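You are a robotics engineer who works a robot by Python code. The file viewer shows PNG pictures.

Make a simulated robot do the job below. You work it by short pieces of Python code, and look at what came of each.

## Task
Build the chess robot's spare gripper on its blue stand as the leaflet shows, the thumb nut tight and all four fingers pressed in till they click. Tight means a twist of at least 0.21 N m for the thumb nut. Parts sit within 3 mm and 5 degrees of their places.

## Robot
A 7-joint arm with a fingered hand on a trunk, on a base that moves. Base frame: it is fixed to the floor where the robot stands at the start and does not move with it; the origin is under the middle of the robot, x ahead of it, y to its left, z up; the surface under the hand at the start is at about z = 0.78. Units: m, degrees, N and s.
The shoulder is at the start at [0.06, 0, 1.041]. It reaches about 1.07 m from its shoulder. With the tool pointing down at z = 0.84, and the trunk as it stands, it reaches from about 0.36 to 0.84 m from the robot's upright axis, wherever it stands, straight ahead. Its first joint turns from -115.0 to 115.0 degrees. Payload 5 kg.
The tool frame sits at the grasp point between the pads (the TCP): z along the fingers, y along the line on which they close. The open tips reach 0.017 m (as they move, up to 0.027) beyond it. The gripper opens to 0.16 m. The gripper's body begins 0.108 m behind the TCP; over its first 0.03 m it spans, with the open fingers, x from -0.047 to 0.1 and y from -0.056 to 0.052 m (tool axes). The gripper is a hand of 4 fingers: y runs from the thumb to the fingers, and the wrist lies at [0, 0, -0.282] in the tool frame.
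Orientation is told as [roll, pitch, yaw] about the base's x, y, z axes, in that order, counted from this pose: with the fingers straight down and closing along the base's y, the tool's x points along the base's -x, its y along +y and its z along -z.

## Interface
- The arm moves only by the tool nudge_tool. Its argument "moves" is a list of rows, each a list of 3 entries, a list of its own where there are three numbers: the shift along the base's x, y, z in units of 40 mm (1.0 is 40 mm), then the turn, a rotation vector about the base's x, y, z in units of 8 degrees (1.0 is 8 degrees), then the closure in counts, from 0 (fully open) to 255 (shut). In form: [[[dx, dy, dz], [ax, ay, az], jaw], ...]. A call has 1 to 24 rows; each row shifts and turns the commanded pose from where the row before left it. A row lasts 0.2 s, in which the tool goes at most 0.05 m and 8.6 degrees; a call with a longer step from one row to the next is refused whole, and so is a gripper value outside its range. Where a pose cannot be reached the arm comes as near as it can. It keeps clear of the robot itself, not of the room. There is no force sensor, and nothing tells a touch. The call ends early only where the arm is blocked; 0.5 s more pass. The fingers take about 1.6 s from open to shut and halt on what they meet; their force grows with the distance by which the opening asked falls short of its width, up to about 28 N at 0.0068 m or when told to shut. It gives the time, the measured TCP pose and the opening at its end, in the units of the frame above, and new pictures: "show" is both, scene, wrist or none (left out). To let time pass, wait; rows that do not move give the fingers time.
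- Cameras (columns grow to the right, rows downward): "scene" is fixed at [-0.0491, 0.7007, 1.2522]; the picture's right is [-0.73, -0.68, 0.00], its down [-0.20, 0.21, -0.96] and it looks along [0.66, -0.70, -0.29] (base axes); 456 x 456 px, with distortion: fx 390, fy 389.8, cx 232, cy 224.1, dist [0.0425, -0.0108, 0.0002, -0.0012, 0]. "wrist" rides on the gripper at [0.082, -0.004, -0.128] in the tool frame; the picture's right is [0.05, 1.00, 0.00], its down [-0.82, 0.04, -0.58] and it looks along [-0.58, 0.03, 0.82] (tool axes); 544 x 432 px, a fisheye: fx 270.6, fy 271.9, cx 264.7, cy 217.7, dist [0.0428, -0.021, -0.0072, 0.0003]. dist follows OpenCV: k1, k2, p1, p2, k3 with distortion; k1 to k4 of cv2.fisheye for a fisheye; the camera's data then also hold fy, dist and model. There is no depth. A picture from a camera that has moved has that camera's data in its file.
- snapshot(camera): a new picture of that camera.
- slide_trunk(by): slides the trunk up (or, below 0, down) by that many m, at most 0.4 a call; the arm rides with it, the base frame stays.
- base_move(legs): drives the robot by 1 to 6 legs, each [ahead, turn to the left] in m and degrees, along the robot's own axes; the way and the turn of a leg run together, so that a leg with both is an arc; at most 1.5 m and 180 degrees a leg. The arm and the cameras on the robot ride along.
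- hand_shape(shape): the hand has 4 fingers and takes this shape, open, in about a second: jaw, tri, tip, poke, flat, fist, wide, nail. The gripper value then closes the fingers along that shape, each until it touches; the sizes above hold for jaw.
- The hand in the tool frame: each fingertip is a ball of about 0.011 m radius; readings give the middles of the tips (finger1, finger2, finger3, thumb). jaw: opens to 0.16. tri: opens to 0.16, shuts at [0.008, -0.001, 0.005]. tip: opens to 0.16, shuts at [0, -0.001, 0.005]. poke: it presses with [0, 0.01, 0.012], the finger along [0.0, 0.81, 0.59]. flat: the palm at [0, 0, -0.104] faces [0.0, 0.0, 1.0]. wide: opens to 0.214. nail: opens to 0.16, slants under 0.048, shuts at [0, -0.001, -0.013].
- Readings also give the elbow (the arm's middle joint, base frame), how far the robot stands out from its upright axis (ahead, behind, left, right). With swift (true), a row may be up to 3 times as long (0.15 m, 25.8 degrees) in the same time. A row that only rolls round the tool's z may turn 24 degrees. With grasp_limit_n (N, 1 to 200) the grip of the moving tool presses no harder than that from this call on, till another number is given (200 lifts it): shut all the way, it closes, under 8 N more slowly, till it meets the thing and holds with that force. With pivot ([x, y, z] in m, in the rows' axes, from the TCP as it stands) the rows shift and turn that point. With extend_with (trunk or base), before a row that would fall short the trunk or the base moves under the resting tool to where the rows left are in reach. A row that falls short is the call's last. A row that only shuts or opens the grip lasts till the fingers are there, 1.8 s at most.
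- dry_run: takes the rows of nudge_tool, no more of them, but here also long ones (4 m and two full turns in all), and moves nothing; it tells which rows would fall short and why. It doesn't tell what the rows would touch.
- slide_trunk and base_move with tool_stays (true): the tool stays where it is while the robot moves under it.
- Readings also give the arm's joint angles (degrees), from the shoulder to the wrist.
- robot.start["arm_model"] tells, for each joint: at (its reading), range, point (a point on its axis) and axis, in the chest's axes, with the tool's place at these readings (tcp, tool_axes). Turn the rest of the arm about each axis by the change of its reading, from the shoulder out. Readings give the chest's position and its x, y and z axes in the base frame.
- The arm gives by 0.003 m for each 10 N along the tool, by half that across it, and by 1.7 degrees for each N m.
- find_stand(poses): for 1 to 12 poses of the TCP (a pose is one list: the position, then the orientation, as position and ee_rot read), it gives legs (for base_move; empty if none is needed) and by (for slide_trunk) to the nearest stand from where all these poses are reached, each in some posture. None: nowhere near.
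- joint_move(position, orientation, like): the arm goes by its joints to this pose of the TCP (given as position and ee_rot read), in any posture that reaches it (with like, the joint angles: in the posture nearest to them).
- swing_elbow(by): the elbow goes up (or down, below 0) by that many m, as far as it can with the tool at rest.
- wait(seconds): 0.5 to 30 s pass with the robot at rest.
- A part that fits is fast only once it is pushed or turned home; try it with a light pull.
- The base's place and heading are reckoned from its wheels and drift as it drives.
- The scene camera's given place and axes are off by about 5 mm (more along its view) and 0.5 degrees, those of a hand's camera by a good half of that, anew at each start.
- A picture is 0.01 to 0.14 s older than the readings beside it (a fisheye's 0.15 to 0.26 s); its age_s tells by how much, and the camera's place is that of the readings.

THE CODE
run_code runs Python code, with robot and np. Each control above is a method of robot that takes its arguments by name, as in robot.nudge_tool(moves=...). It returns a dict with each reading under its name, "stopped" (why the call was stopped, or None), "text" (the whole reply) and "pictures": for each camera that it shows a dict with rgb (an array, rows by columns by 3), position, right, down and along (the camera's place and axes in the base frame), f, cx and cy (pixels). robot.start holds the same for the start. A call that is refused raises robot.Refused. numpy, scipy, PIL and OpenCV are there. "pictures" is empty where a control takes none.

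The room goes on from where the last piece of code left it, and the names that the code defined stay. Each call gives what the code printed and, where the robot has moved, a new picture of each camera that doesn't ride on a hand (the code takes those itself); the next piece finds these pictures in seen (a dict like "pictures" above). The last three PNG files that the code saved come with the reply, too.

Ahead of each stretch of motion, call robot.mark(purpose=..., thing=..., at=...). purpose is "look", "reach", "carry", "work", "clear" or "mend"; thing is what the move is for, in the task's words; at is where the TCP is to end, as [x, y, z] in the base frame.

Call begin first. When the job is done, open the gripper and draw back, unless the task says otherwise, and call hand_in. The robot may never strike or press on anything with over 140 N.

Request:
begin()

```text
The code runs in /workdir/runs/start0.
clock: 0.0
position: [0.4396, -0.3225, 1.0133]
ee_rot: [0.0, 0.1, 0.0]
width: 0.16
shape: jaw
fingertips: [[0.0296, 0.0898, 0.0073], [-0.0001, 0.0906, 0.0064], [-0.0302, 0.0902, 0.0071], [0.0004, -0.0926, 0.0049]]
joint angles: [49.2, 12.3, 10.2, 100.7, -24.9, 79.4, -150.9]
elbow: [0.1455, -0.0886, 1.4115]
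trunk travel left (down, up): [-0.65, 0.34]
robot x, y, heading: [0.0007, 0.0005, 0.0]
stands out: [0.505, 0.302, 0.345, 0.43]
chest position: [-0.0006, 0.0007, 1.0407]
chest axes: [[1.0, 0.0, 0.0], [0.0, 1.0, 0.0001], [0.0, -0.0001, 1.0]]
at 0 s; pictures: scene
```

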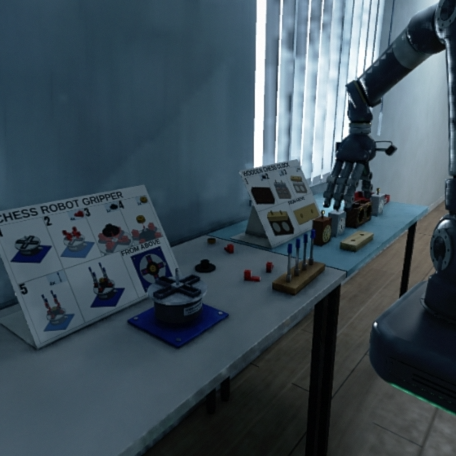

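```python
from PIL import Image
import cv2, json
print({k:v for k,v in robot.start.items() if k not in('pictures','text')})
r=robot.snapshot(camera='scene'); S0=r['pictures']['scene']
r2=robot.snapshot(camera='wrist'); W0=r2['pictures']['wrist']
print({k:v for k,v in S0.items() if k!='rgb'});print({k:v for k,v in W0.items() if k!='rgb'})
def up(rgb,box=None,s=3,name='a.png',gamma=0.7):
    im=rgb if box is None else rgb[box[1]:box[3],box[0]:box[2]]
    im=(255*(im/255.)**gamma).astype(np.uint8)
    im=cv2.resize(im,None,fx=s,fy=s,interpolation=cv2.INTER_CUBIC)
    Image.fromarray(im).save(name)
up(S0['rgb'],(0,170,190,360),6,'a.png')
up(S0['rgb'],(120,200,350,360),5,'b.png')
up(W0['rgb'],None,2,'c.png')
```

```text
{'stopped': None, 'clock': 0.0, 'position': [0.4396, -0.3225, 1.0133], 'ee_rot': [0.0, 0.1, 0.0], 'width': 0.16, 'shape': 'jaw', 'fingertips': [[0.0296, 0.0898, 0.0073], [-0.0001, 0.0906, 0.0064], [-0.0302, 0.0902, 0.0071], [0.0004, -0.0926, 0.0049]], 'joint angles': [49.2, 12.3, 10.2, 100.7, -24.9, 79.4, -150.9], 'elbow': [0.1455, -0.0886, 1.4115], 'trunk travel left (down, up)': [-0.65, 0.34], 'robot x, y, heading': [0.0007, 0.0005, 0.0], 'stands out': [0.505, 0.302, 0.345, 0.43], 'chest position': [-0.0006, 0.0007, 1.0407], 'chest axes': [[1.0, 0.0, 0.0], [0.0, 1.0, 0.0001], [0.0, -0.0001, 1.0]], 'arm_model': {'at': [49.21, 12.33, 10.19, 100.72, -24.91, 79.39, -150.87], 'range': [[-112.0, 112.0], [-18.0, 155.0], [-147.0, 147.0], [2.0, 147.0], [-164.0, 164.0], [-164.0, 164.0], [-172.0, 172.0]], 'point': [[0.06, 0.0, -0.0999], [0.06, 0.0001, 0.0001], [0.0762, -0.0187, 0.1135], [0.1441, -0.0867, 0.3697], [0.246, -0.1694, 0.3573], [0.4393, -0.3222, 0.2535], [0.4393, -0.3222, 0.1835]], 'axis': [[0.0, -0.0001, -1.0], [0.7571, 0.6534, 0.0], [0.1395, -0.1616, 0.9769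], [0.6321, 0.7739, 0.0378], [0.723, -0.5716, -0.3881], [0.7564, 0.4214, -0.5003], [0.0, -0.0001, -1.0]], 'slides': [False, False, False, False, False, False, False], 'tcp': [0.4393, -0.3222, -0.0282], 'tool_axes': [[-1.0, 0.0, 0.0], [0.0, 1.0, -0.0001], [0.0, -0.0001, -1.0]]}}
{'position': array([-0.0491,  0.7007,  1.2522]), 'right': array([-0.7293, -0.6842,  0.    ]), 'down': array([-0.1967,  0.2096, -0.9578]), 'along': array([ 0.6554, -0.6985, -0.2875]), 'f': 390.0, 'cx': 232.0, 'cy': 224.1, 'fy': 389.8, 'dist': array([ 0.0425, -0.0108,  0.0002, -0.0012,  0.    ]), 'model': 'radial', 'age_s': 0.027}
{'position': array([ 0.3571, -0.3259,  1.1405]), 'right': array([-5.170e-02,  9.987e-01,  1.000e-04]), 'down': array([0.815 , 0.0421, 0.578 ]), 'along': array([ 0.5772,  0.03  , -0.816 ]), 'f': 270.6, 'cx': 264.7, 'cy': 217.7, 'fy': 271.9, 'dist': array([ 0.0428, -0.021 , -0.0072,  0.0003]), 'model': 'fisheye', 'age_s': 0.197}
at 0 s; pictures: a.png, b.png, c.png
```

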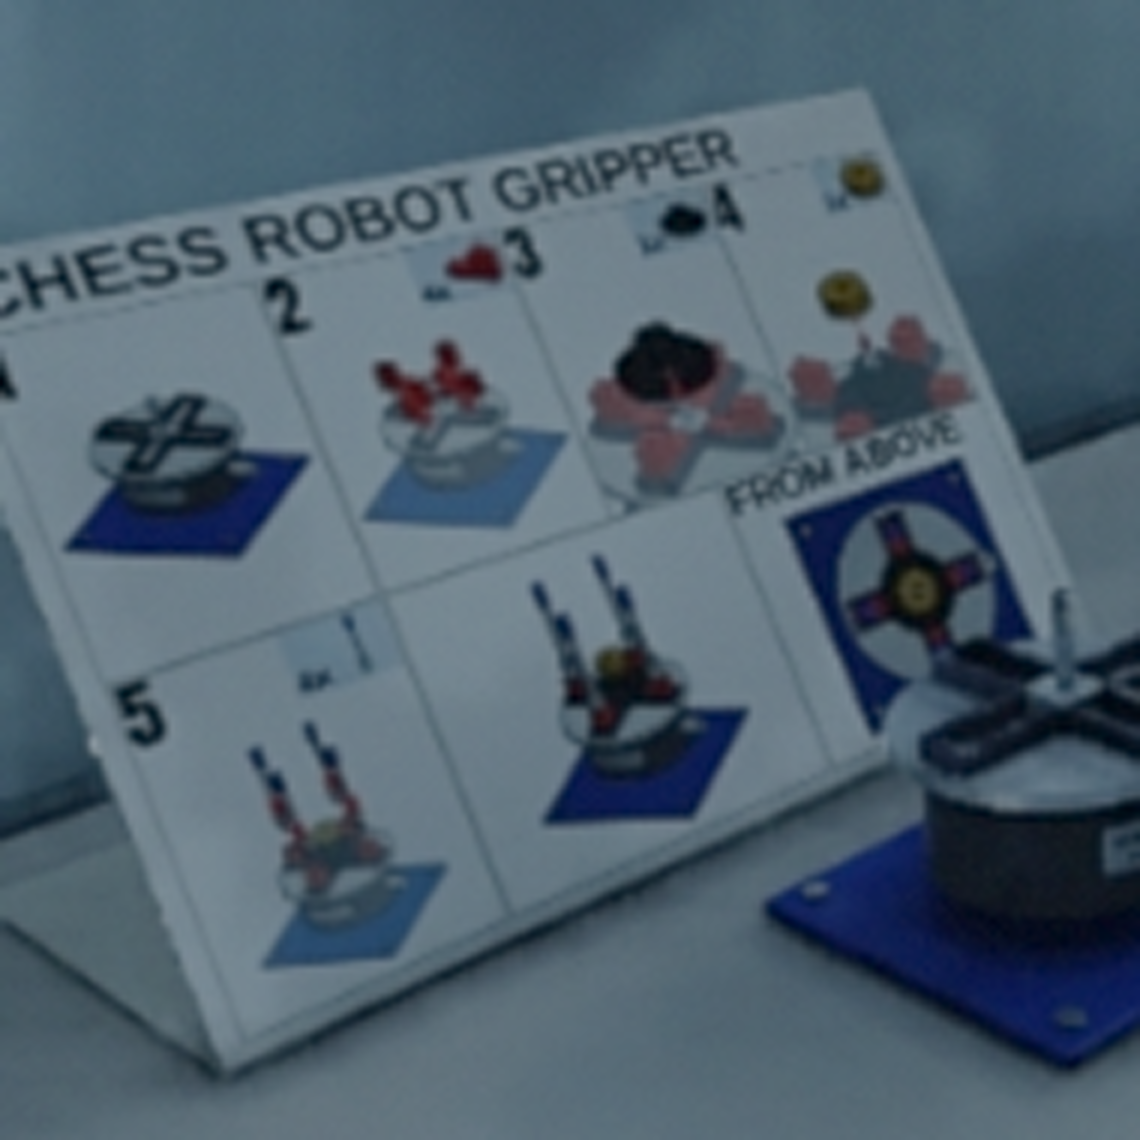

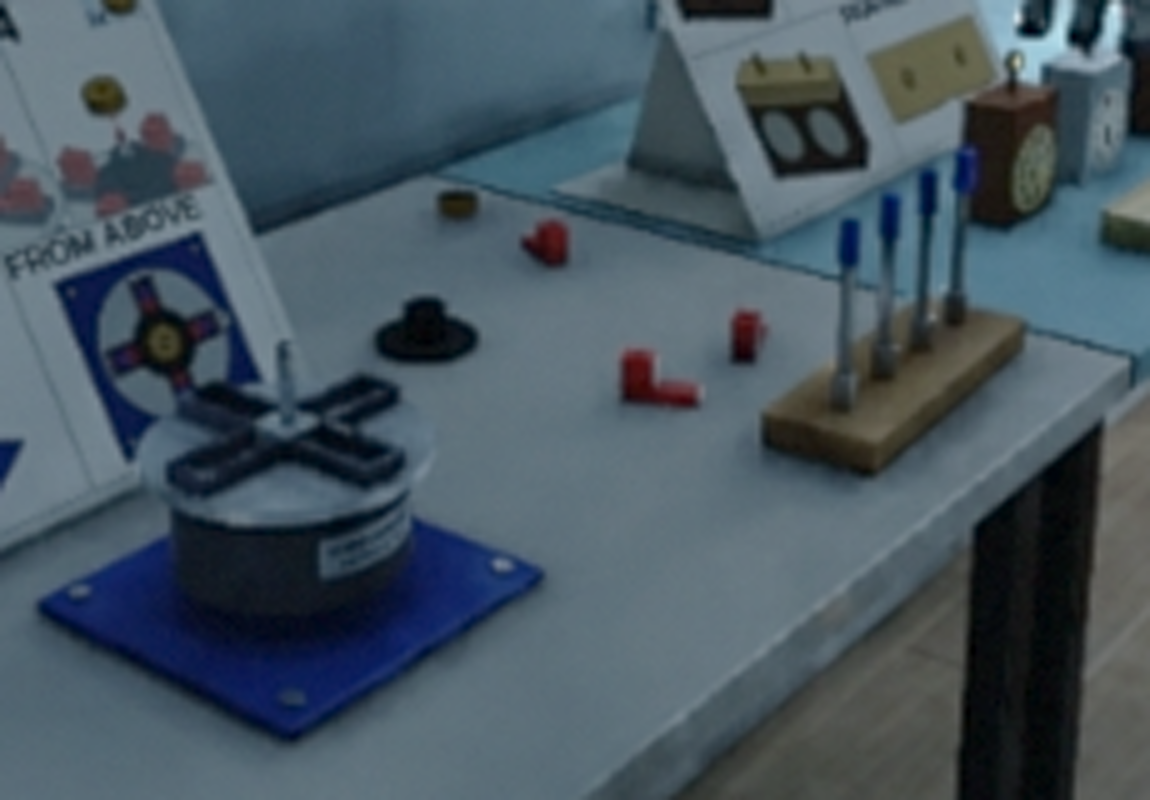

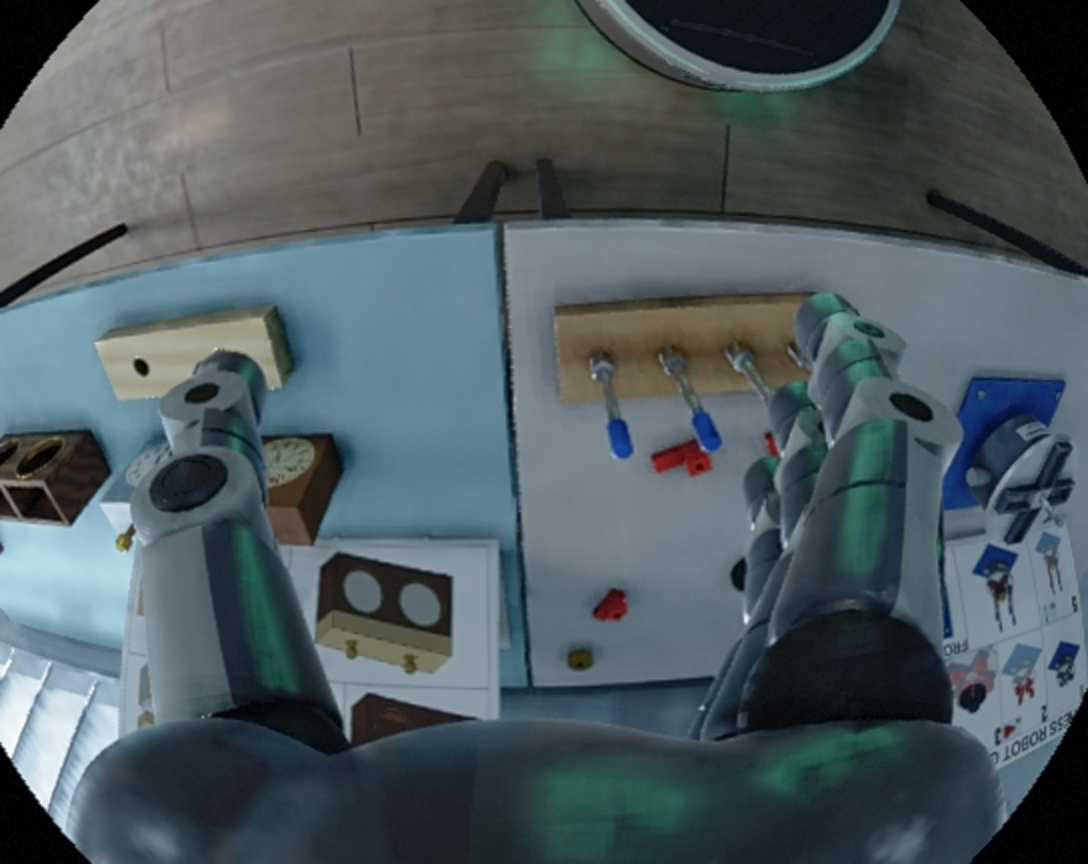

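```python
from scipy.spatial.transform import Rotation as Rot
def Kof(P): return np.array([[P['f'],0,P['cx']],[0,P.get('fy',P['f']),P['cy']],[0,0,1.]])
def Rc(P): return np.stack([P['right'],P['down'],P['along']],1)
def ray(P,uv):
    uv=np.array(uv,float).reshape(-1,1,2)
    if P['model']=='fisheye':
        x=(uv[:,0,0]-P['cx'])/P['f']; y=(uv[:,0,1]-P['cy'])/P['fy']
        td=np.hypot(x,y); t=td.copy(); k=P['dist']
        for _ in range(20):
            f=t*(1+k[0]*t**2+k[1]*t**4+k[2]*t**6+k[3]*t**8)-td
            t=t-f/(1+3*k[0]*t**2+5*k[1]*t**4+7*k[2]*t**6+9*k[3]*t**8)
        d=np.stack([np.sin(t)*x/(td+1e-12),np.sin(t)*y/(td+1e-12),np.cos(t)],1)
    else:
        n=cv2.undistortPoints(uv,Kof(P),np.array(P['dist']))[:,0]
        d=np.c_[n,np.ones(len(n))]
    d=d@Rc(P).T
    return d/np.linalg.norm(d,axis=1,keepdims=True)
def proj(P,X):
    X=np.array(X,float).reshape(-1,3); c=(X-P['position'])@Rc(P)
    if P['model']=='fisheye':
        r=np.hypot(c[:,0],c[:,1]); t=np.arctan2(r,c[:,2]); k=P['dist']
        td=t*(1+k[0]*t**2+k[1]*t**4+k[2]*t**6+k[3]*t**8)
        return np.stack([P['cx']+P['f']*td*c[:,0]/(r+1e-12),P['cy']+P['fy']*td*c[:,1]/(r+1e-12)],1)
    return cv2.projectPoints(c,np.zeros(3),np.zeros(3),Kof(P),np.array(P['dist']))[0][:,0]
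def onz(P,uv,z):
    d=ray(P,uv); return P['position']+d*((z-P['position'][2])/d[:,2])[:,None]
def tri(obs):
    A=np.zeros((3,3));b=np.zeros(3)
    for P,uv in obs:
        d=ray(P,uv)[0]; M=np.eye(3)-np.outer(d,d); A+=M; b+=M@P['position']
    X=np.linalg.solve(A,b)
    return X,[np.round(proj(P,X)[0]-np.array(uv),1) for P,uv in obs]
def snap(cam,n=6):
    ps=[robot.snapshot(camera=cam)['pictures'][cam] for _ in range(n)]
    P=dict(ps[-1]); P['rgb']=np.mean([p['rgb'].astype(float) for p in ps],0)
    return P
def zoom(P,box,s,name,gamma=0.7,grid=10,pts=None):
    im=P['rgb'][box[1]:box[3],box[0]:box[2]]
    im=np.clip(255*(im/255.)**gamma,0,255).astype(np.uint8)
    im=cv2.resize(im,None,fx=s,fy=s,interpolation=cv2.INTER_CUBIC).copy()
    if grid:
        for u in range(-(-box[0]//grid)*grid,box[2],grid):
            x=int((u-box[0]+.5)*s); cv2.line(im,(x,0),(x,8),(255,255,0),1); cv2.putText(im,str(u),(x-12,20),0,0.38,(255,255,0),1)
        for v in range(-(-box[1]//grid)*grid,box[3],grid):
            y=int((v-box[1]+.5)*s); cv2.line(im,(0,y),(8,y),(255,255,0),1); cv2.putText(im,str(v),(10,y+4),0,0.38,(255,255,0),1)
    if pts is not None:
        for p in pts: cv2.circle(im,(int((p[0]-box[0]+.5)*s),int((p[1]-box[1]+.5)*s)),2,(0,255,0),-1)
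    Image.fromarray(im).save(name)
np.set_printoptions(precision=4,suppress=True)
S0=snap('scene',12); W0=snap('wrist',12)
zoom(S0,(180,225,340,305),7,'a.png')
zoom(W0,(260,130,420,350),5,'b.png')
zoom(W0,(440,170,544,400),5,'c.png')
for n,a,b in [('nut',(211.5,241),(290,329.5)),('red far',(229.5,248.5),(305.5,302.5)),('red near',(269,267),(342,229)),('tip0',(313,230),(310.5,226)),('tip1',(305.5,234),(356,222))]:
    print(n,tri([(S0,a),(W0,b)]))
```

```text
nut (array([ 0.9338, -0.2345,  0.7843]), [array([-0.5, -0.9]), array([-0.1, -1.5])])
red far (array([ 0.8225, -0.2143,  0.7867]), [array([-0.3, -0.4]), array([-0.1, -0.8])])
red near (array([ 0.624 , -0.1807,  0.785 ]), [array([-0.3, -0.2]), array([-0.1, -0.6])])
tip0 (array([ 0.5312, -0.2667,  0.9041]), [array([-0.4, -0.3]), array([-0.2, -1.3])])
tip1 (array([ 0.5234, -0.2155,  0.9051]), [array([-0.2, -0.2]), array([-0.1, -0.6])])
at 0 s; pictures: a.png, b.png, c.png
```

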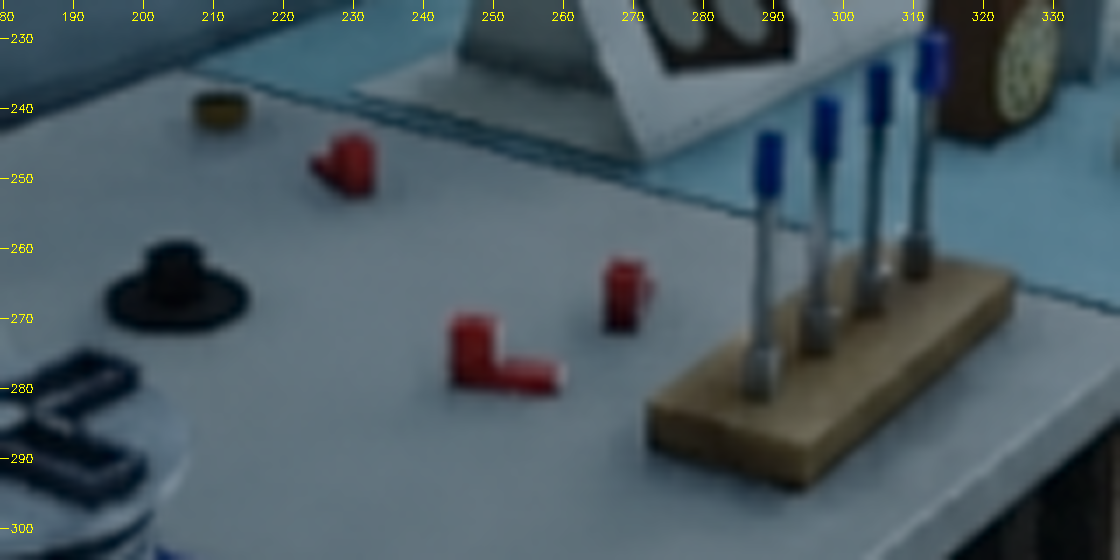

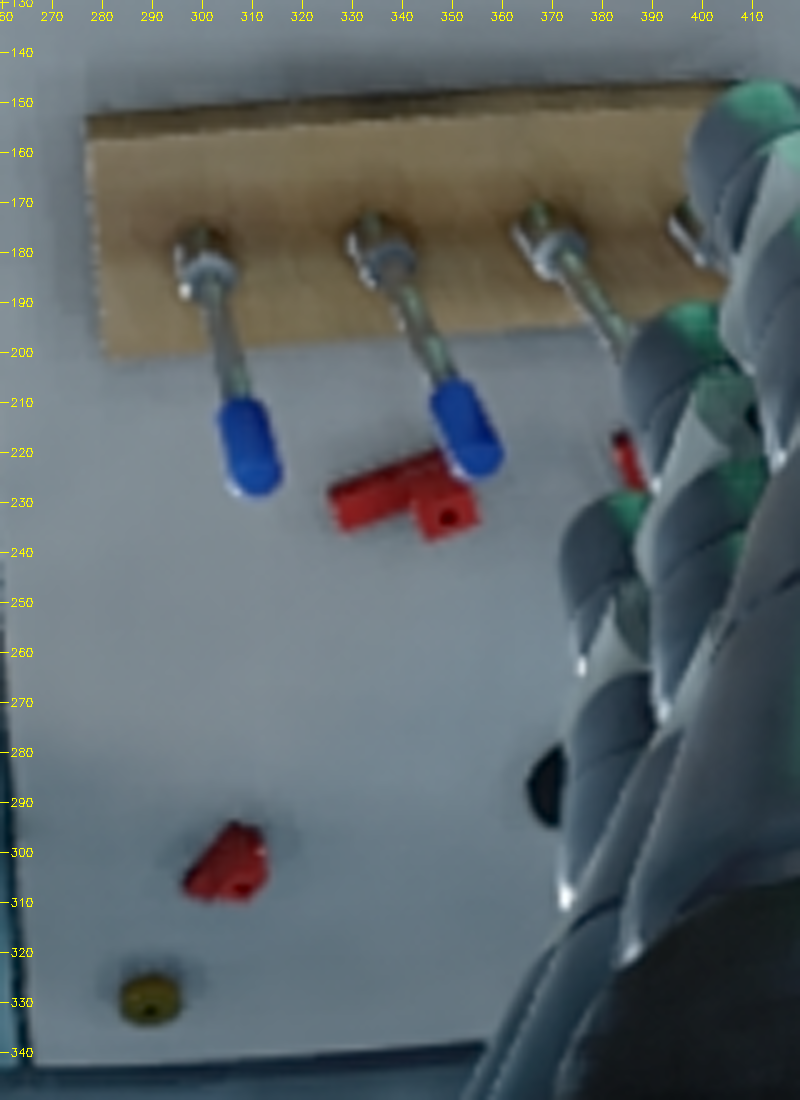

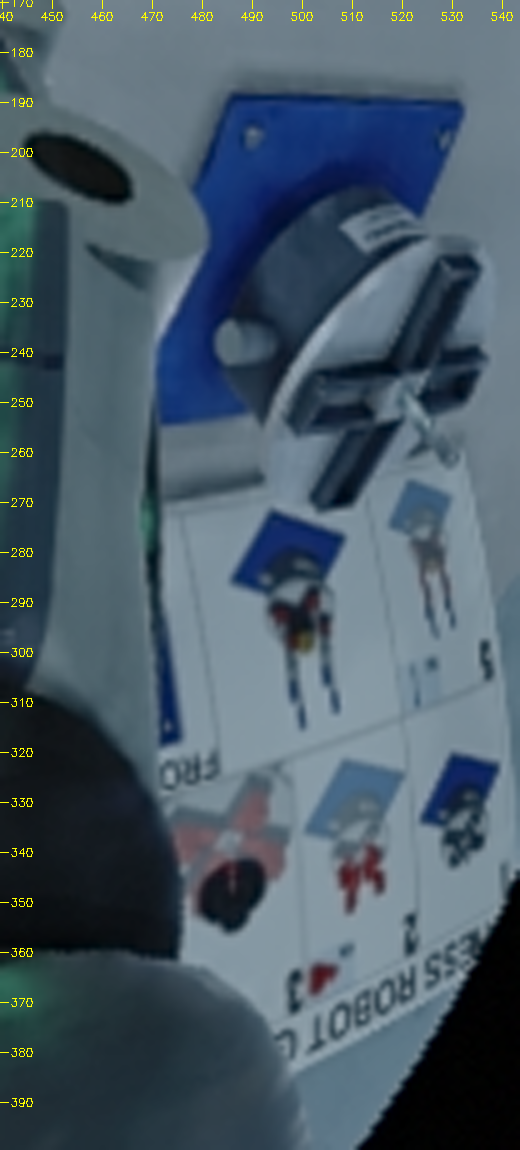

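```python
zoom(S0,(0,150,456,456),2.6,'a.png',grid=20)
zoom(S0,(300,170,420,270),9,'b.png')
zoom(S0,(115,255,240,355),9,'c.png')
for n,a,b in [('stud',(177,268.5),(529.5,260.5)),('stud base',(177.5,284),(520.5,248.5)),('corner',(228.5,315),(486,188.5)),('corner2',(178,347.5),(532.5,190))]:
    print(n,tri([(S0,a),(W0,b)]))
print(onz(S0,[(128,321),(178,347.5),(228.5,315),(205,267.5),(247,279),(258,280),(7,326),(38,349),(205,235),(346,272)],0.78))
```

```text
stud (array([0.5971, 0.1929, 0.9044]), [array([-0.1, -0.1]), array([-0. , -0.2])])
stud base (array([0.5966, 0.1943, 0.8679]), [array([-0.3, -0.5]), array([-0.1, -0.6])])
corner (array([0.5226, 0.1039, 0.7793]), [array([-0.2, -0.2]), array([-0. , -0.3])])
corner2 (array([0.506 , 0.2704, 0.7815]), [array([-0.2, -0.2]), array([-0. , -0.2])])
[[ 0.6716  0.2813  0.78  ]
 [ 0.507   0.2692  0.78  ]
 [ 0.521   0.1051  0.78  ]
 [ 0.7705 -0.0517  0.78  ]
 [ 0.6215 -0.0768  0.78  ]
 [ 0.5942 -0.0932  0.78  ]
 [ 0.8519  0.4738  0.78  ]
 [ 0.7118  0.4629  0.78  ]
 [ 1.0032 -0.2689  0.78  ]
 [ 0.4395 -0.3168  0.78  ]]
at 0 s; pictures: a.png, b.png, c.png
```

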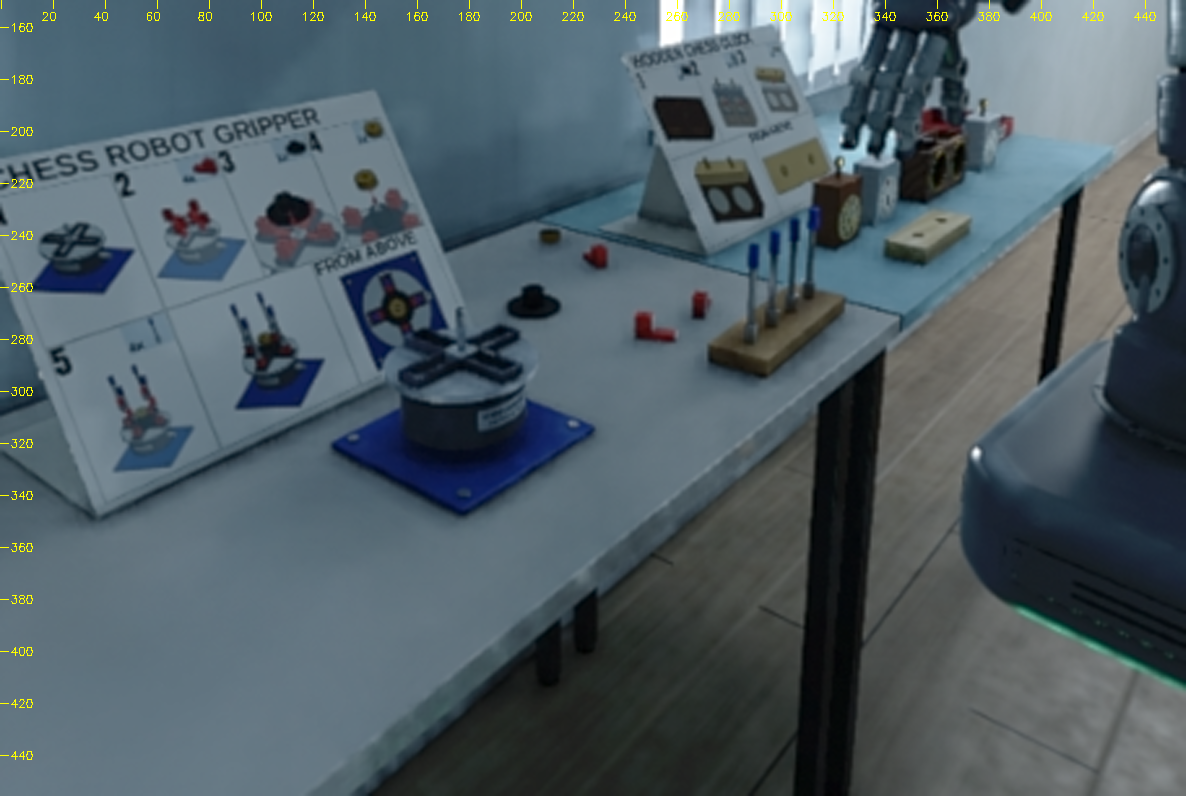

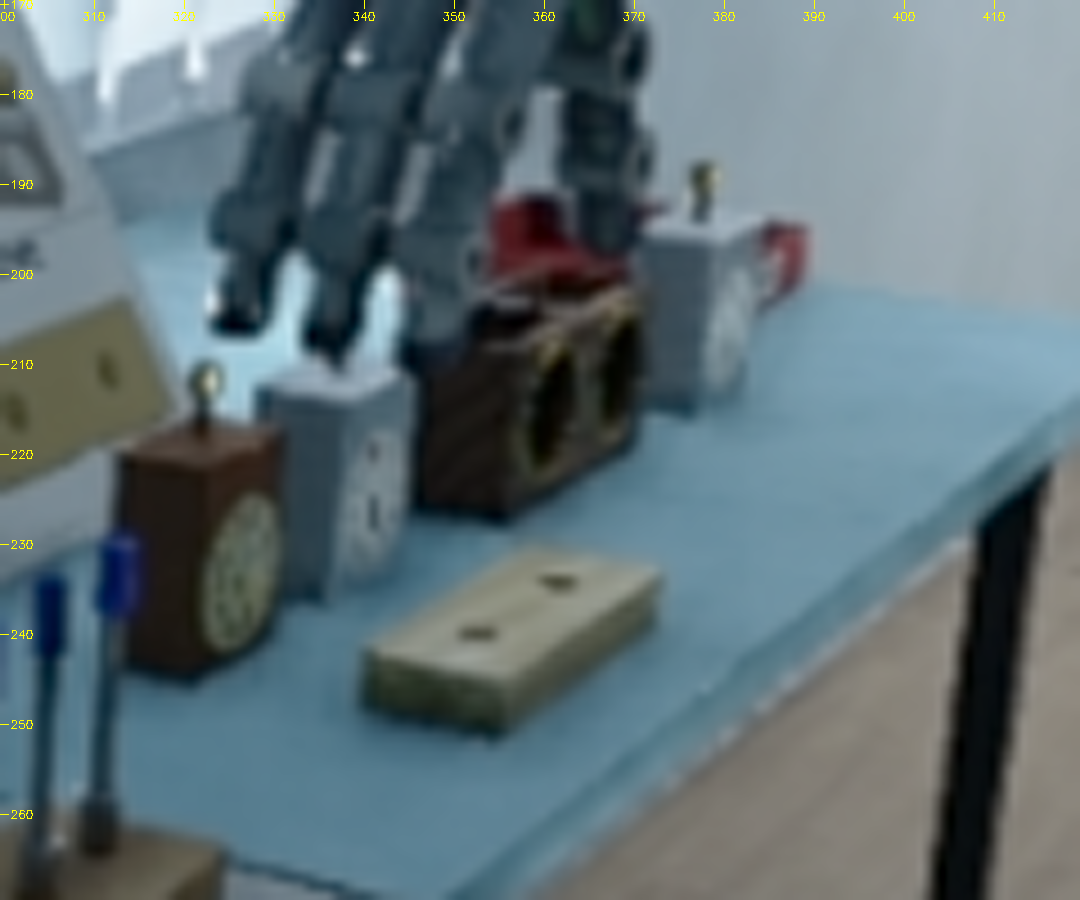

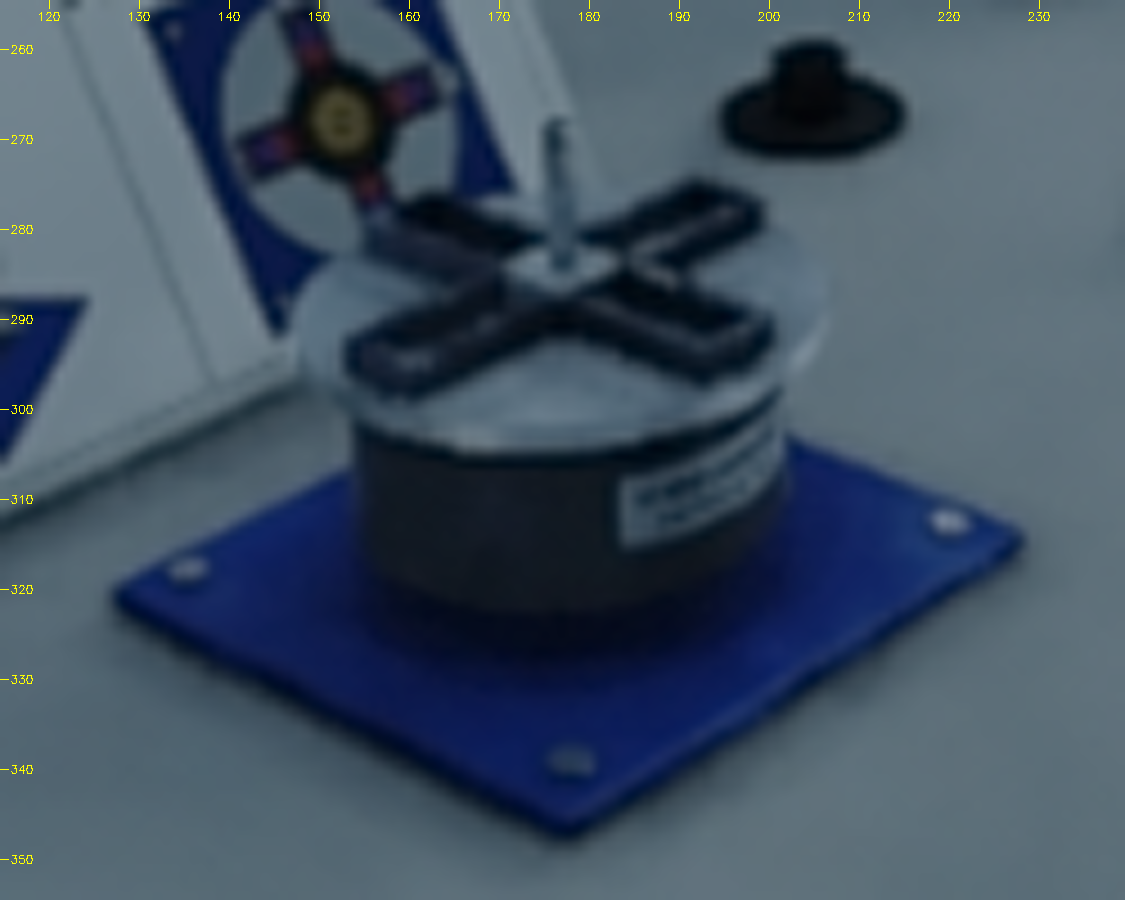

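```python
print(robot.find_stand(poses=[[0.934,-0.2345,0.79,0,0,0],[0.597,0.193,0.88,0,0,0],[0.52,-0.11,0.90,0,0,0],[0.52,-0.11,0.97,0,0,0],[0.55,0.19,1.02,0,0,0]])['text'])
zoom(W0,(180,0,544,160),3,'a.png',grid=20)
print('legs',onz(W0,[(250,83),(272,82),(467,98)],0.0))
print('edge',onz(W0,[(253,112),(400,115),(500,127)],0.78))
for z in (0.1,0.2,0.3): print(z,onz(W0,[(290,0),(320,28),(350,42),(380,46),(410,42),(435,28),(450,0)],z))
print('leaflet',onz(S0,[(38,349),(147,298)],0.78))
```

```text
legs: [[0.0, 18.4], [0.2372, 0.0], [0.0, -18.4]]
by: 0.0
legs [[ 0.5031 -0.3777  0.    ]
 [ 0.4947 -0.2891  0.    ]
 [ 0.4094  0.6552  0.    ]]
edge [[ 0.442  -0.337   0.78  ]
 [ 0.4242 -0.1296  0.78  ]
 [ 0.4017  0.0807  0.78  ]]
0.1 [[ 0.1708 -0.2477  0.1   ]
 [ 0.2643 -0.1343  0.1   ]
 [ 0.2998 -0.0184  0.1   ]
 [ 0.2922  0.1008  0.1   ]
 [ 0.2461  0.2249  0.1   ]
 [ 0.1542  0.3313  0.1   ]
 [ 0.0011  0.3934  0.1   ]]
0.2 [[ 0.1887 -0.2552  0.2   ]
 [ 0.2732 -0.1527  0.2   ]
 [ 0.3053 -0.048   0.2   ]
 [ 0.2985  0.0598  0.2   ]
 [ 0.2568  0.172   0.2   ]
 [ 0.1737  0.2682  0.2   ]
 [ 0.0353  0.3243  0.2   ]]
0.3 [[ 0.2066 -0.2627  0.3   ]
 [ 0.2821 -0.1712  0.3   ]
 [ 0.3108 -0.0775  0.3   ]
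 [ 0.3047  0.0188  0.3   ]
 [ 0.2674  0.119   0.3   ]
 [ 0.1932  0.205   0.3   ]
 [ 0.0695  0.2551  0.3   ]]
leaflet [[0.7118 0.4629 0.78  ]
 [0.7338 0.186  0.78  ]]
at 0 s; pictures: scene, a.png
```

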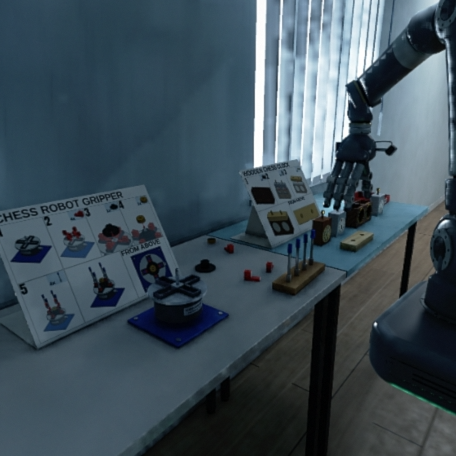

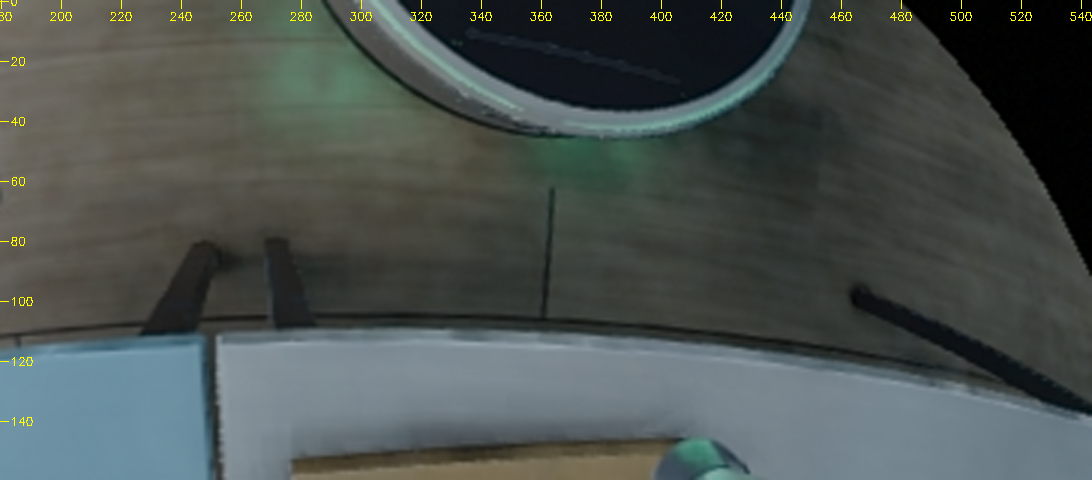

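```python
st=robot.start
def dry(wps,p0=None,yaw0=0.):
    p=np.array(p0 if p0 is not None else st['position'],float); y=yaw0; rows=[]
    for w in wps:
        q=np.array(w[:3]); rows.append([list((q-p)/0.04),[0,0,(w[3]-y)/8],0]); p=q;y=w[3]
    r=robot.dry_run(moves=rows); return r['text']
for bx,by in [(0.14,0),(0.17,0),(0.17,-0.03)]:
    print(bx,by)
    print(dry([[0.934-bx,-0.2345-by,0.86,0],[0.934-bx,-0.2345-by,0.785,0]]))
    print(dry([[0.52-bx,-0.11-by,0.99,0],[0.52-bx,-0.11-by,0.89,0],[0.52-bx,-0.11-by,0.99,0],[0.557-bx,0.19-by,1.03,0]]))
```

```text
0.14 0
every row is in reach
fingertips at the last pose, as now bent (base frame): [[0.764, -0.144, 0.777], [0.794, -0.144, 0.777], [0.824, -0.144, 0.777], [0.794, -0.326, 0.78]]
every row is in reach
fingertips at the last pose, as now bent (base frame): [[0.387, 0.28, 1.022], [0.417, 0.28, 1.022], [0.447, 0.28, 1.022], [0.417, 0.098, 1.025]]
0.17 0
every row is in reach
fingertips at the last pose, as now bent (base frame): [[0.734, -0.144, 0.777], [0.764, -0.144, 0.777], [0.794, -0.144, 0.777], [0.764, -0.326, 0.78]]
every row is in reach
fingertips at the last pose, as now bent (base frame): [[0.357, 0.28, 1.022], [0.387, 0.28, 1.022], [0.417, 0.28, 1.022], [0.387, 0.098, 1.025]]
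0.17 -0.03
every row is in reach
fingertips at the last pose, as now bent (base frame): [[0.734, -0.114, 0.777], [0.764, -0.114, 0.777], [0.794, -0.114, 0.777], [0.764, -0.296, 0.78]]
every row is in reach
fingertips at the last pose, as now bent (base frame): [[0.357, 0.31, 1.022], [0.387, 0.31, 1.022], [0.417, 0.31, 1.022], [0.387, 0.128, 1.025]]
at 0 s; pictures: scene
```

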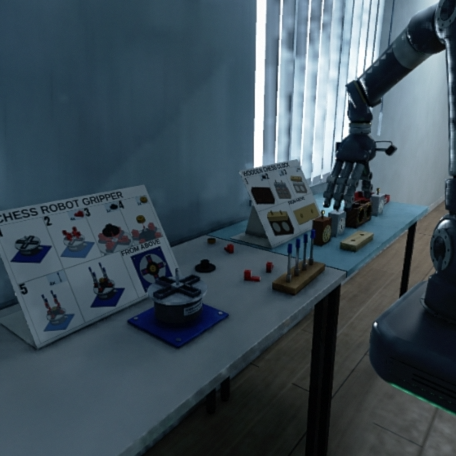

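```python
robot.mark(purpose='reach',thing='red jaws and the other gripper parts',at=[0.60,-0.3225,1.013])
r=robot.base_move(legs=[[0.16,0]]); print(r['text'])
r=robot.hand_shape(shape='tip'); print(r['text']); st=r
W1=snap('wrist',8); S1=snap('scene',8)
zoom(W1,(0,0,544,432),2,'a.png',grid=20)
zoom(S1,(230,60,400,260),5,'b.png',grid=20)
```

```text
clock: 1.5
position: [0.604, -0.3223, 1.0126]
ee_rot: [0.0, 0.1, -0.1]
width: 0.16
shape: jaw
fingertips: [[0.0296, 0.0898, 0.0073], [-0.0001, 0.0906, 0.0064], [-0.0302, 0.0902, 0.0071], [0.0004, -0.0926, 0.0049]]
joint angles: [49.2, 12.3, 10.2, 100.7, -25.0, 79.5, -150.9]
elbow: [0.3077, -0.0862, 1.4099]
trunk travel left (down, up): [-0.65, 0.34]
robot x, y, heading: [0.165, 0.0018, -0.1]
stands out: [0.504, 0.302, 0.345, 0.431]
chest position: [0.1654, 0.0008, 1.0406]
chest axes: [[1.0, -0.0011, 0.0008], [0.0011, 1.0, 0.0], [-0.0008, 0.0, 1.0]]
clock: 2.4
position: [0.6037, -0.3233, 1.0131]
ee_rot: [0.0, 0.1, -0.1]
width: 0.16
shape: tip
fingertips: [[0.0302, 0.1211, -0.011], [-0.0001, 0.0906, 0.0064], [-0.0301, 0.121, -0.0117], [0.0004, -0.0933, 0.0041]]
joint angles: [49.2, 12.3, 10.2, 100.7, -24.9, 79.4, -150.9]
elbow: [0.3077, -0.0862, 1.4099]
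trunk travel left (down, up): [-0.65, 0.34]
robot x, y, heading: [0.1648, 0.0018, -0.1]
stands out: [0.505, 0.302, 0.345, 0.431]
chest position: [0.1659, -0.0001, 1.0407]
chest axes: [[1.0, -0.0011, -0.0001], [0.0011, 1.0, 0.0001], [0.0001, -0.0001, 1.0]]
at 2 s; pictures: scene, a.png, b.png
```

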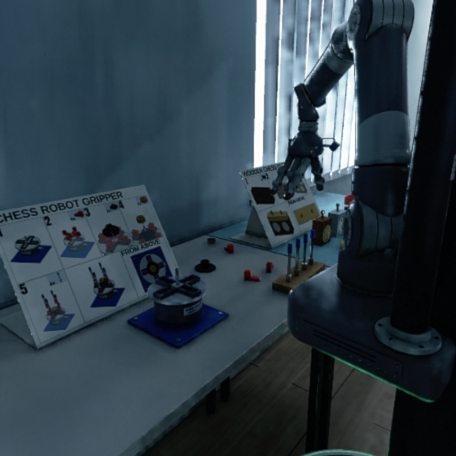

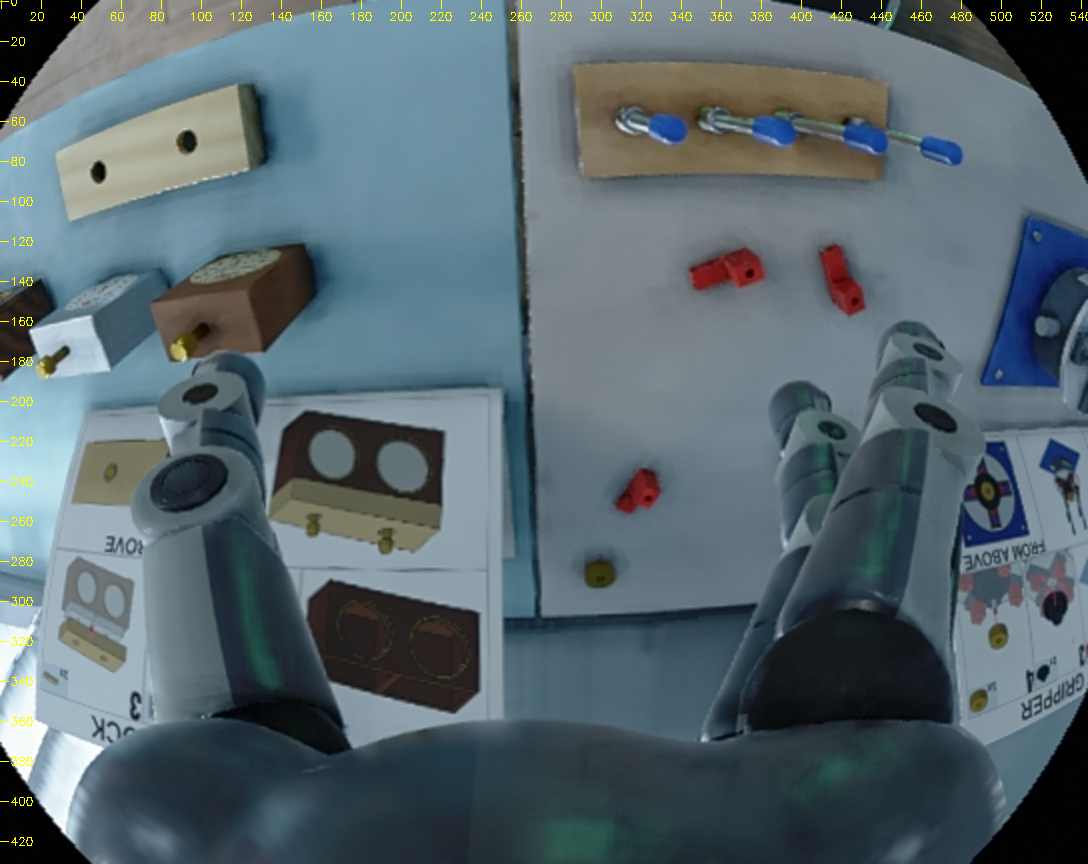

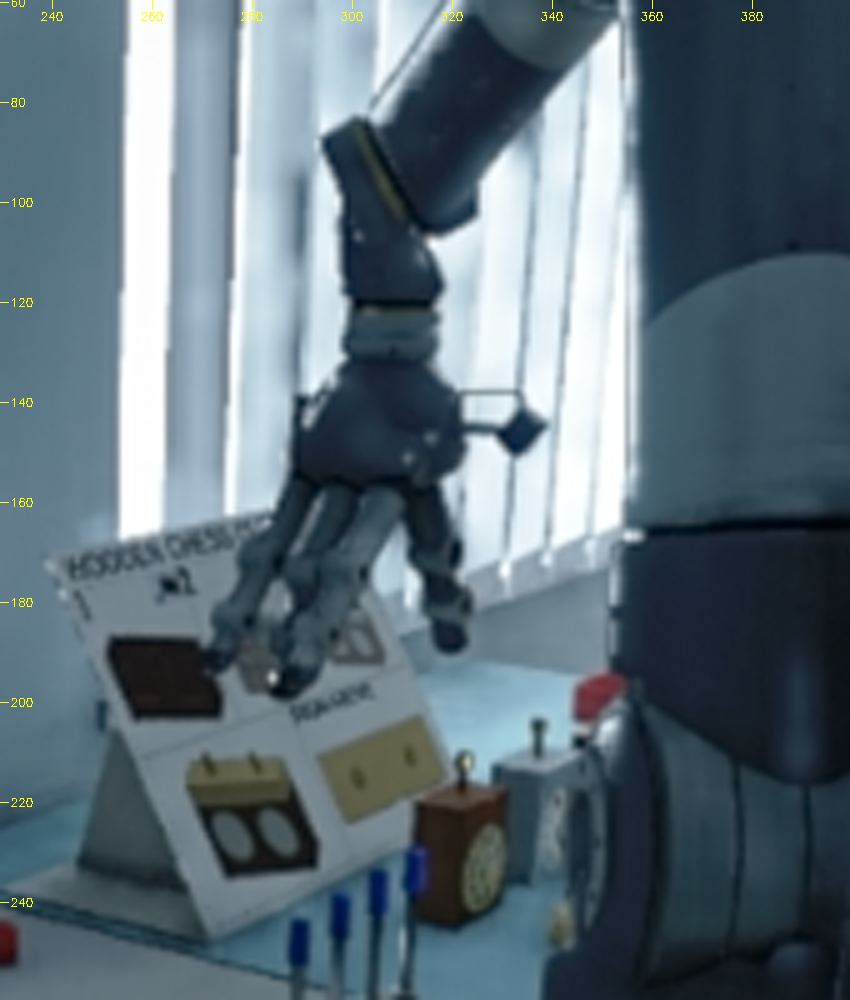

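```python
R0=np.diag([-1.,1,-1])
def Rtool(rpy): return Rot.from_euler('xyz',rpy,degrees=True).as_matrix()@R0
class C: pass
cmd=C(); cmd.p=np.array([0.6038,-0.3228,1.0128]); cmd.R=Rot.from_euler('xyz',[0,0,-0.07],degrees=True); cmd.j=0; cmd.yaw=-0.07
last=r
def show(r):
    print('t',r['clock'],'pos',r['position'],'rot',r['ee_rot'],'w',r['width'],'stop',r['stopped'],'| cmd',np.round(cmd.p,4),round(cmd.yaw,1),cmd.j)
    print('  q',r['joint angles'],'tips',r['fingertips'][1],r['fingertips'][3],'trunk',r['chest position'][2])
def plan(wps,v=0.04,w=8.0,ease=True):
    # wps: list of (xyz, yaw, jaw); piecewise path, eased at both ends, corners rounded
    P=[np.r_[cmd.p,cmd.yaw,cmd.j]]
    for x in wps:
        P.append(np.r_[x[0], P[-1][3] if x[1] is None else x[1], P[-1][4] if x[2] is None else x[2]])
    P=np.array(P); d=np.diff(P,axis=0)
    L=np.maximum(np.maximum(np.linalg.norm(d[:,:3],axis=1)/v,abs(d[:,3])/w),1e-3); s=np.r_[0,np.cumsum(L)]
    n=int(np.ceil(s[-1]-1e-6))
    if ease and n>=3:
        n+=1; wt=np.ones(n); wt[0]=wt[-1]=0.5
    else: n=max(n,1); wt=np.ones(n)
    u=np.r_[0,np.cumsum(wt)]/wt.sum()*s[-1]
    return np.stack([np.interp(u,s,P[:,k]) for k in range(5)],1)
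def rows_of(Q):
    d=np.diff(Q,axis=0)
    return [[[float(a) for a in d[i,:3]/0.04],[0,0,float(d[i,3]/8)],int(round(Q[i+1,4]))] for i in range(len(d))]
def go(wps,v=0.04,w=8.0,ease=True,quiet=False,**kw):
    global last
    Q=plan(wps,v,w,ease); rows=rows_of(Q)
    for i in range(0,len(rows),24):
        r=robot.nudge_tool(moves=rows[i:i+24],**kw); last=r
        k=min(i+24,len(rows)); cmd.p=Q[k,:3].copy(); cmd.yaw=Q[k,3]; cmd.j=int(round(Q[k,4]))
        if r['stopped']: print('STOPPED',r['text']); break
    if not quiet: show(r)
    return r
def test(wps,**kw):
    Q=np.array([np.r_[cmd.p,cmd.yaw,cmd.j]]+[np.r_[x[0],x[1],0] for x in wps])
    return robot.dry_run(moves=rows_of(Q))['text']
def wsnap(n=6):
    P=snap('wrist',n); P['tcp']=np.array(last['position']); P['rot']=np.array(last['ee_rot']); P['tips']=np.array(last['fingertips']); P['cmd']=np.r_[cmd.p,cmd.yaw]
    return P
W1['tcp']=np.array(r['position']);W1['rot']=np.array(r['ee_rot']);W1['tips']=np.array(r['fingertips'])
robot.mark(purpose='look',thing='red jaws and the blue stand',at=[0.60,0.0,1.0])
go([([0.60,0.0,1.0],0,0)])
W2=wsnap(8); zoom(W2,(0,0,544,432),2,'a.png',grid=20)
```

```text
t 4.9 pos [0.6003, 0.0, 1.0003] rot [-0.1, 0.1, -0.1] w 0.16 stop None | cmd [0.6 0.  1. ] 0.0 0
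  q [27.7, -5.1, 26.6, 122.3, -18.0, 73.3, -112.7] tips [0.0002, 0.0901, 0.0063] [0.0004, -0.0933, 0.0041] trunk 1.0407
at 5 s; pictures: scene, a.png
```

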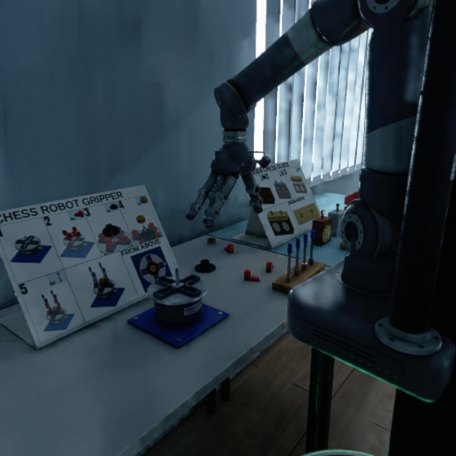

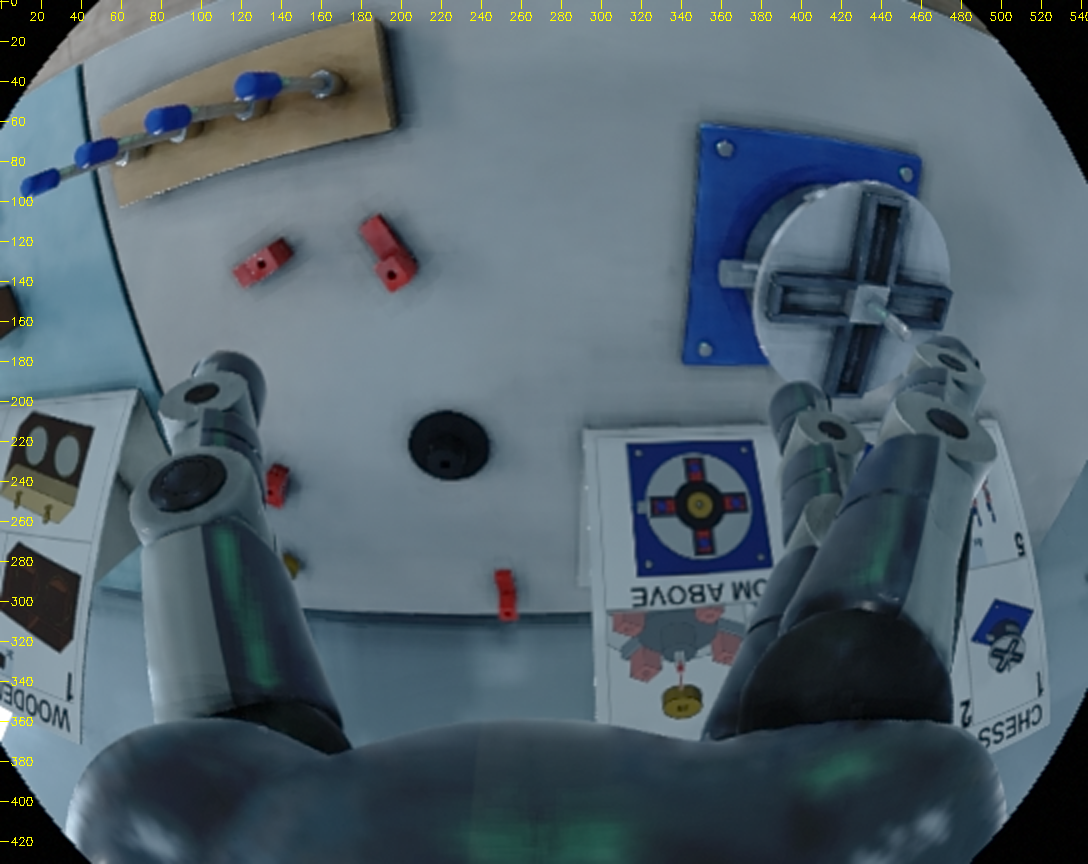

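```python
zoom(W2,(285,205,405,370),7,'a.png')
zoom(W2,(335,55,490,210),7,'b.png')
zoom(W2,(105,95,275,320),5,'c.png')
print(onz(W2,[(251.5,285),(253.5,308),(224,221),(187,108),(203,138)],0.78))
```

```text
[[ 0.9262 -0.0089  0.78  ]
 [ 1.0026 -0.0035  0.78  ]
 [ 0.7747 -0.0558  0.78  ]
 [ 0.5965 -0.1005  0.78  ]
 [ 0.6382 -0.0808  0.78  ]]
at 5 s; pictures: a.png, b.png, c.png
```

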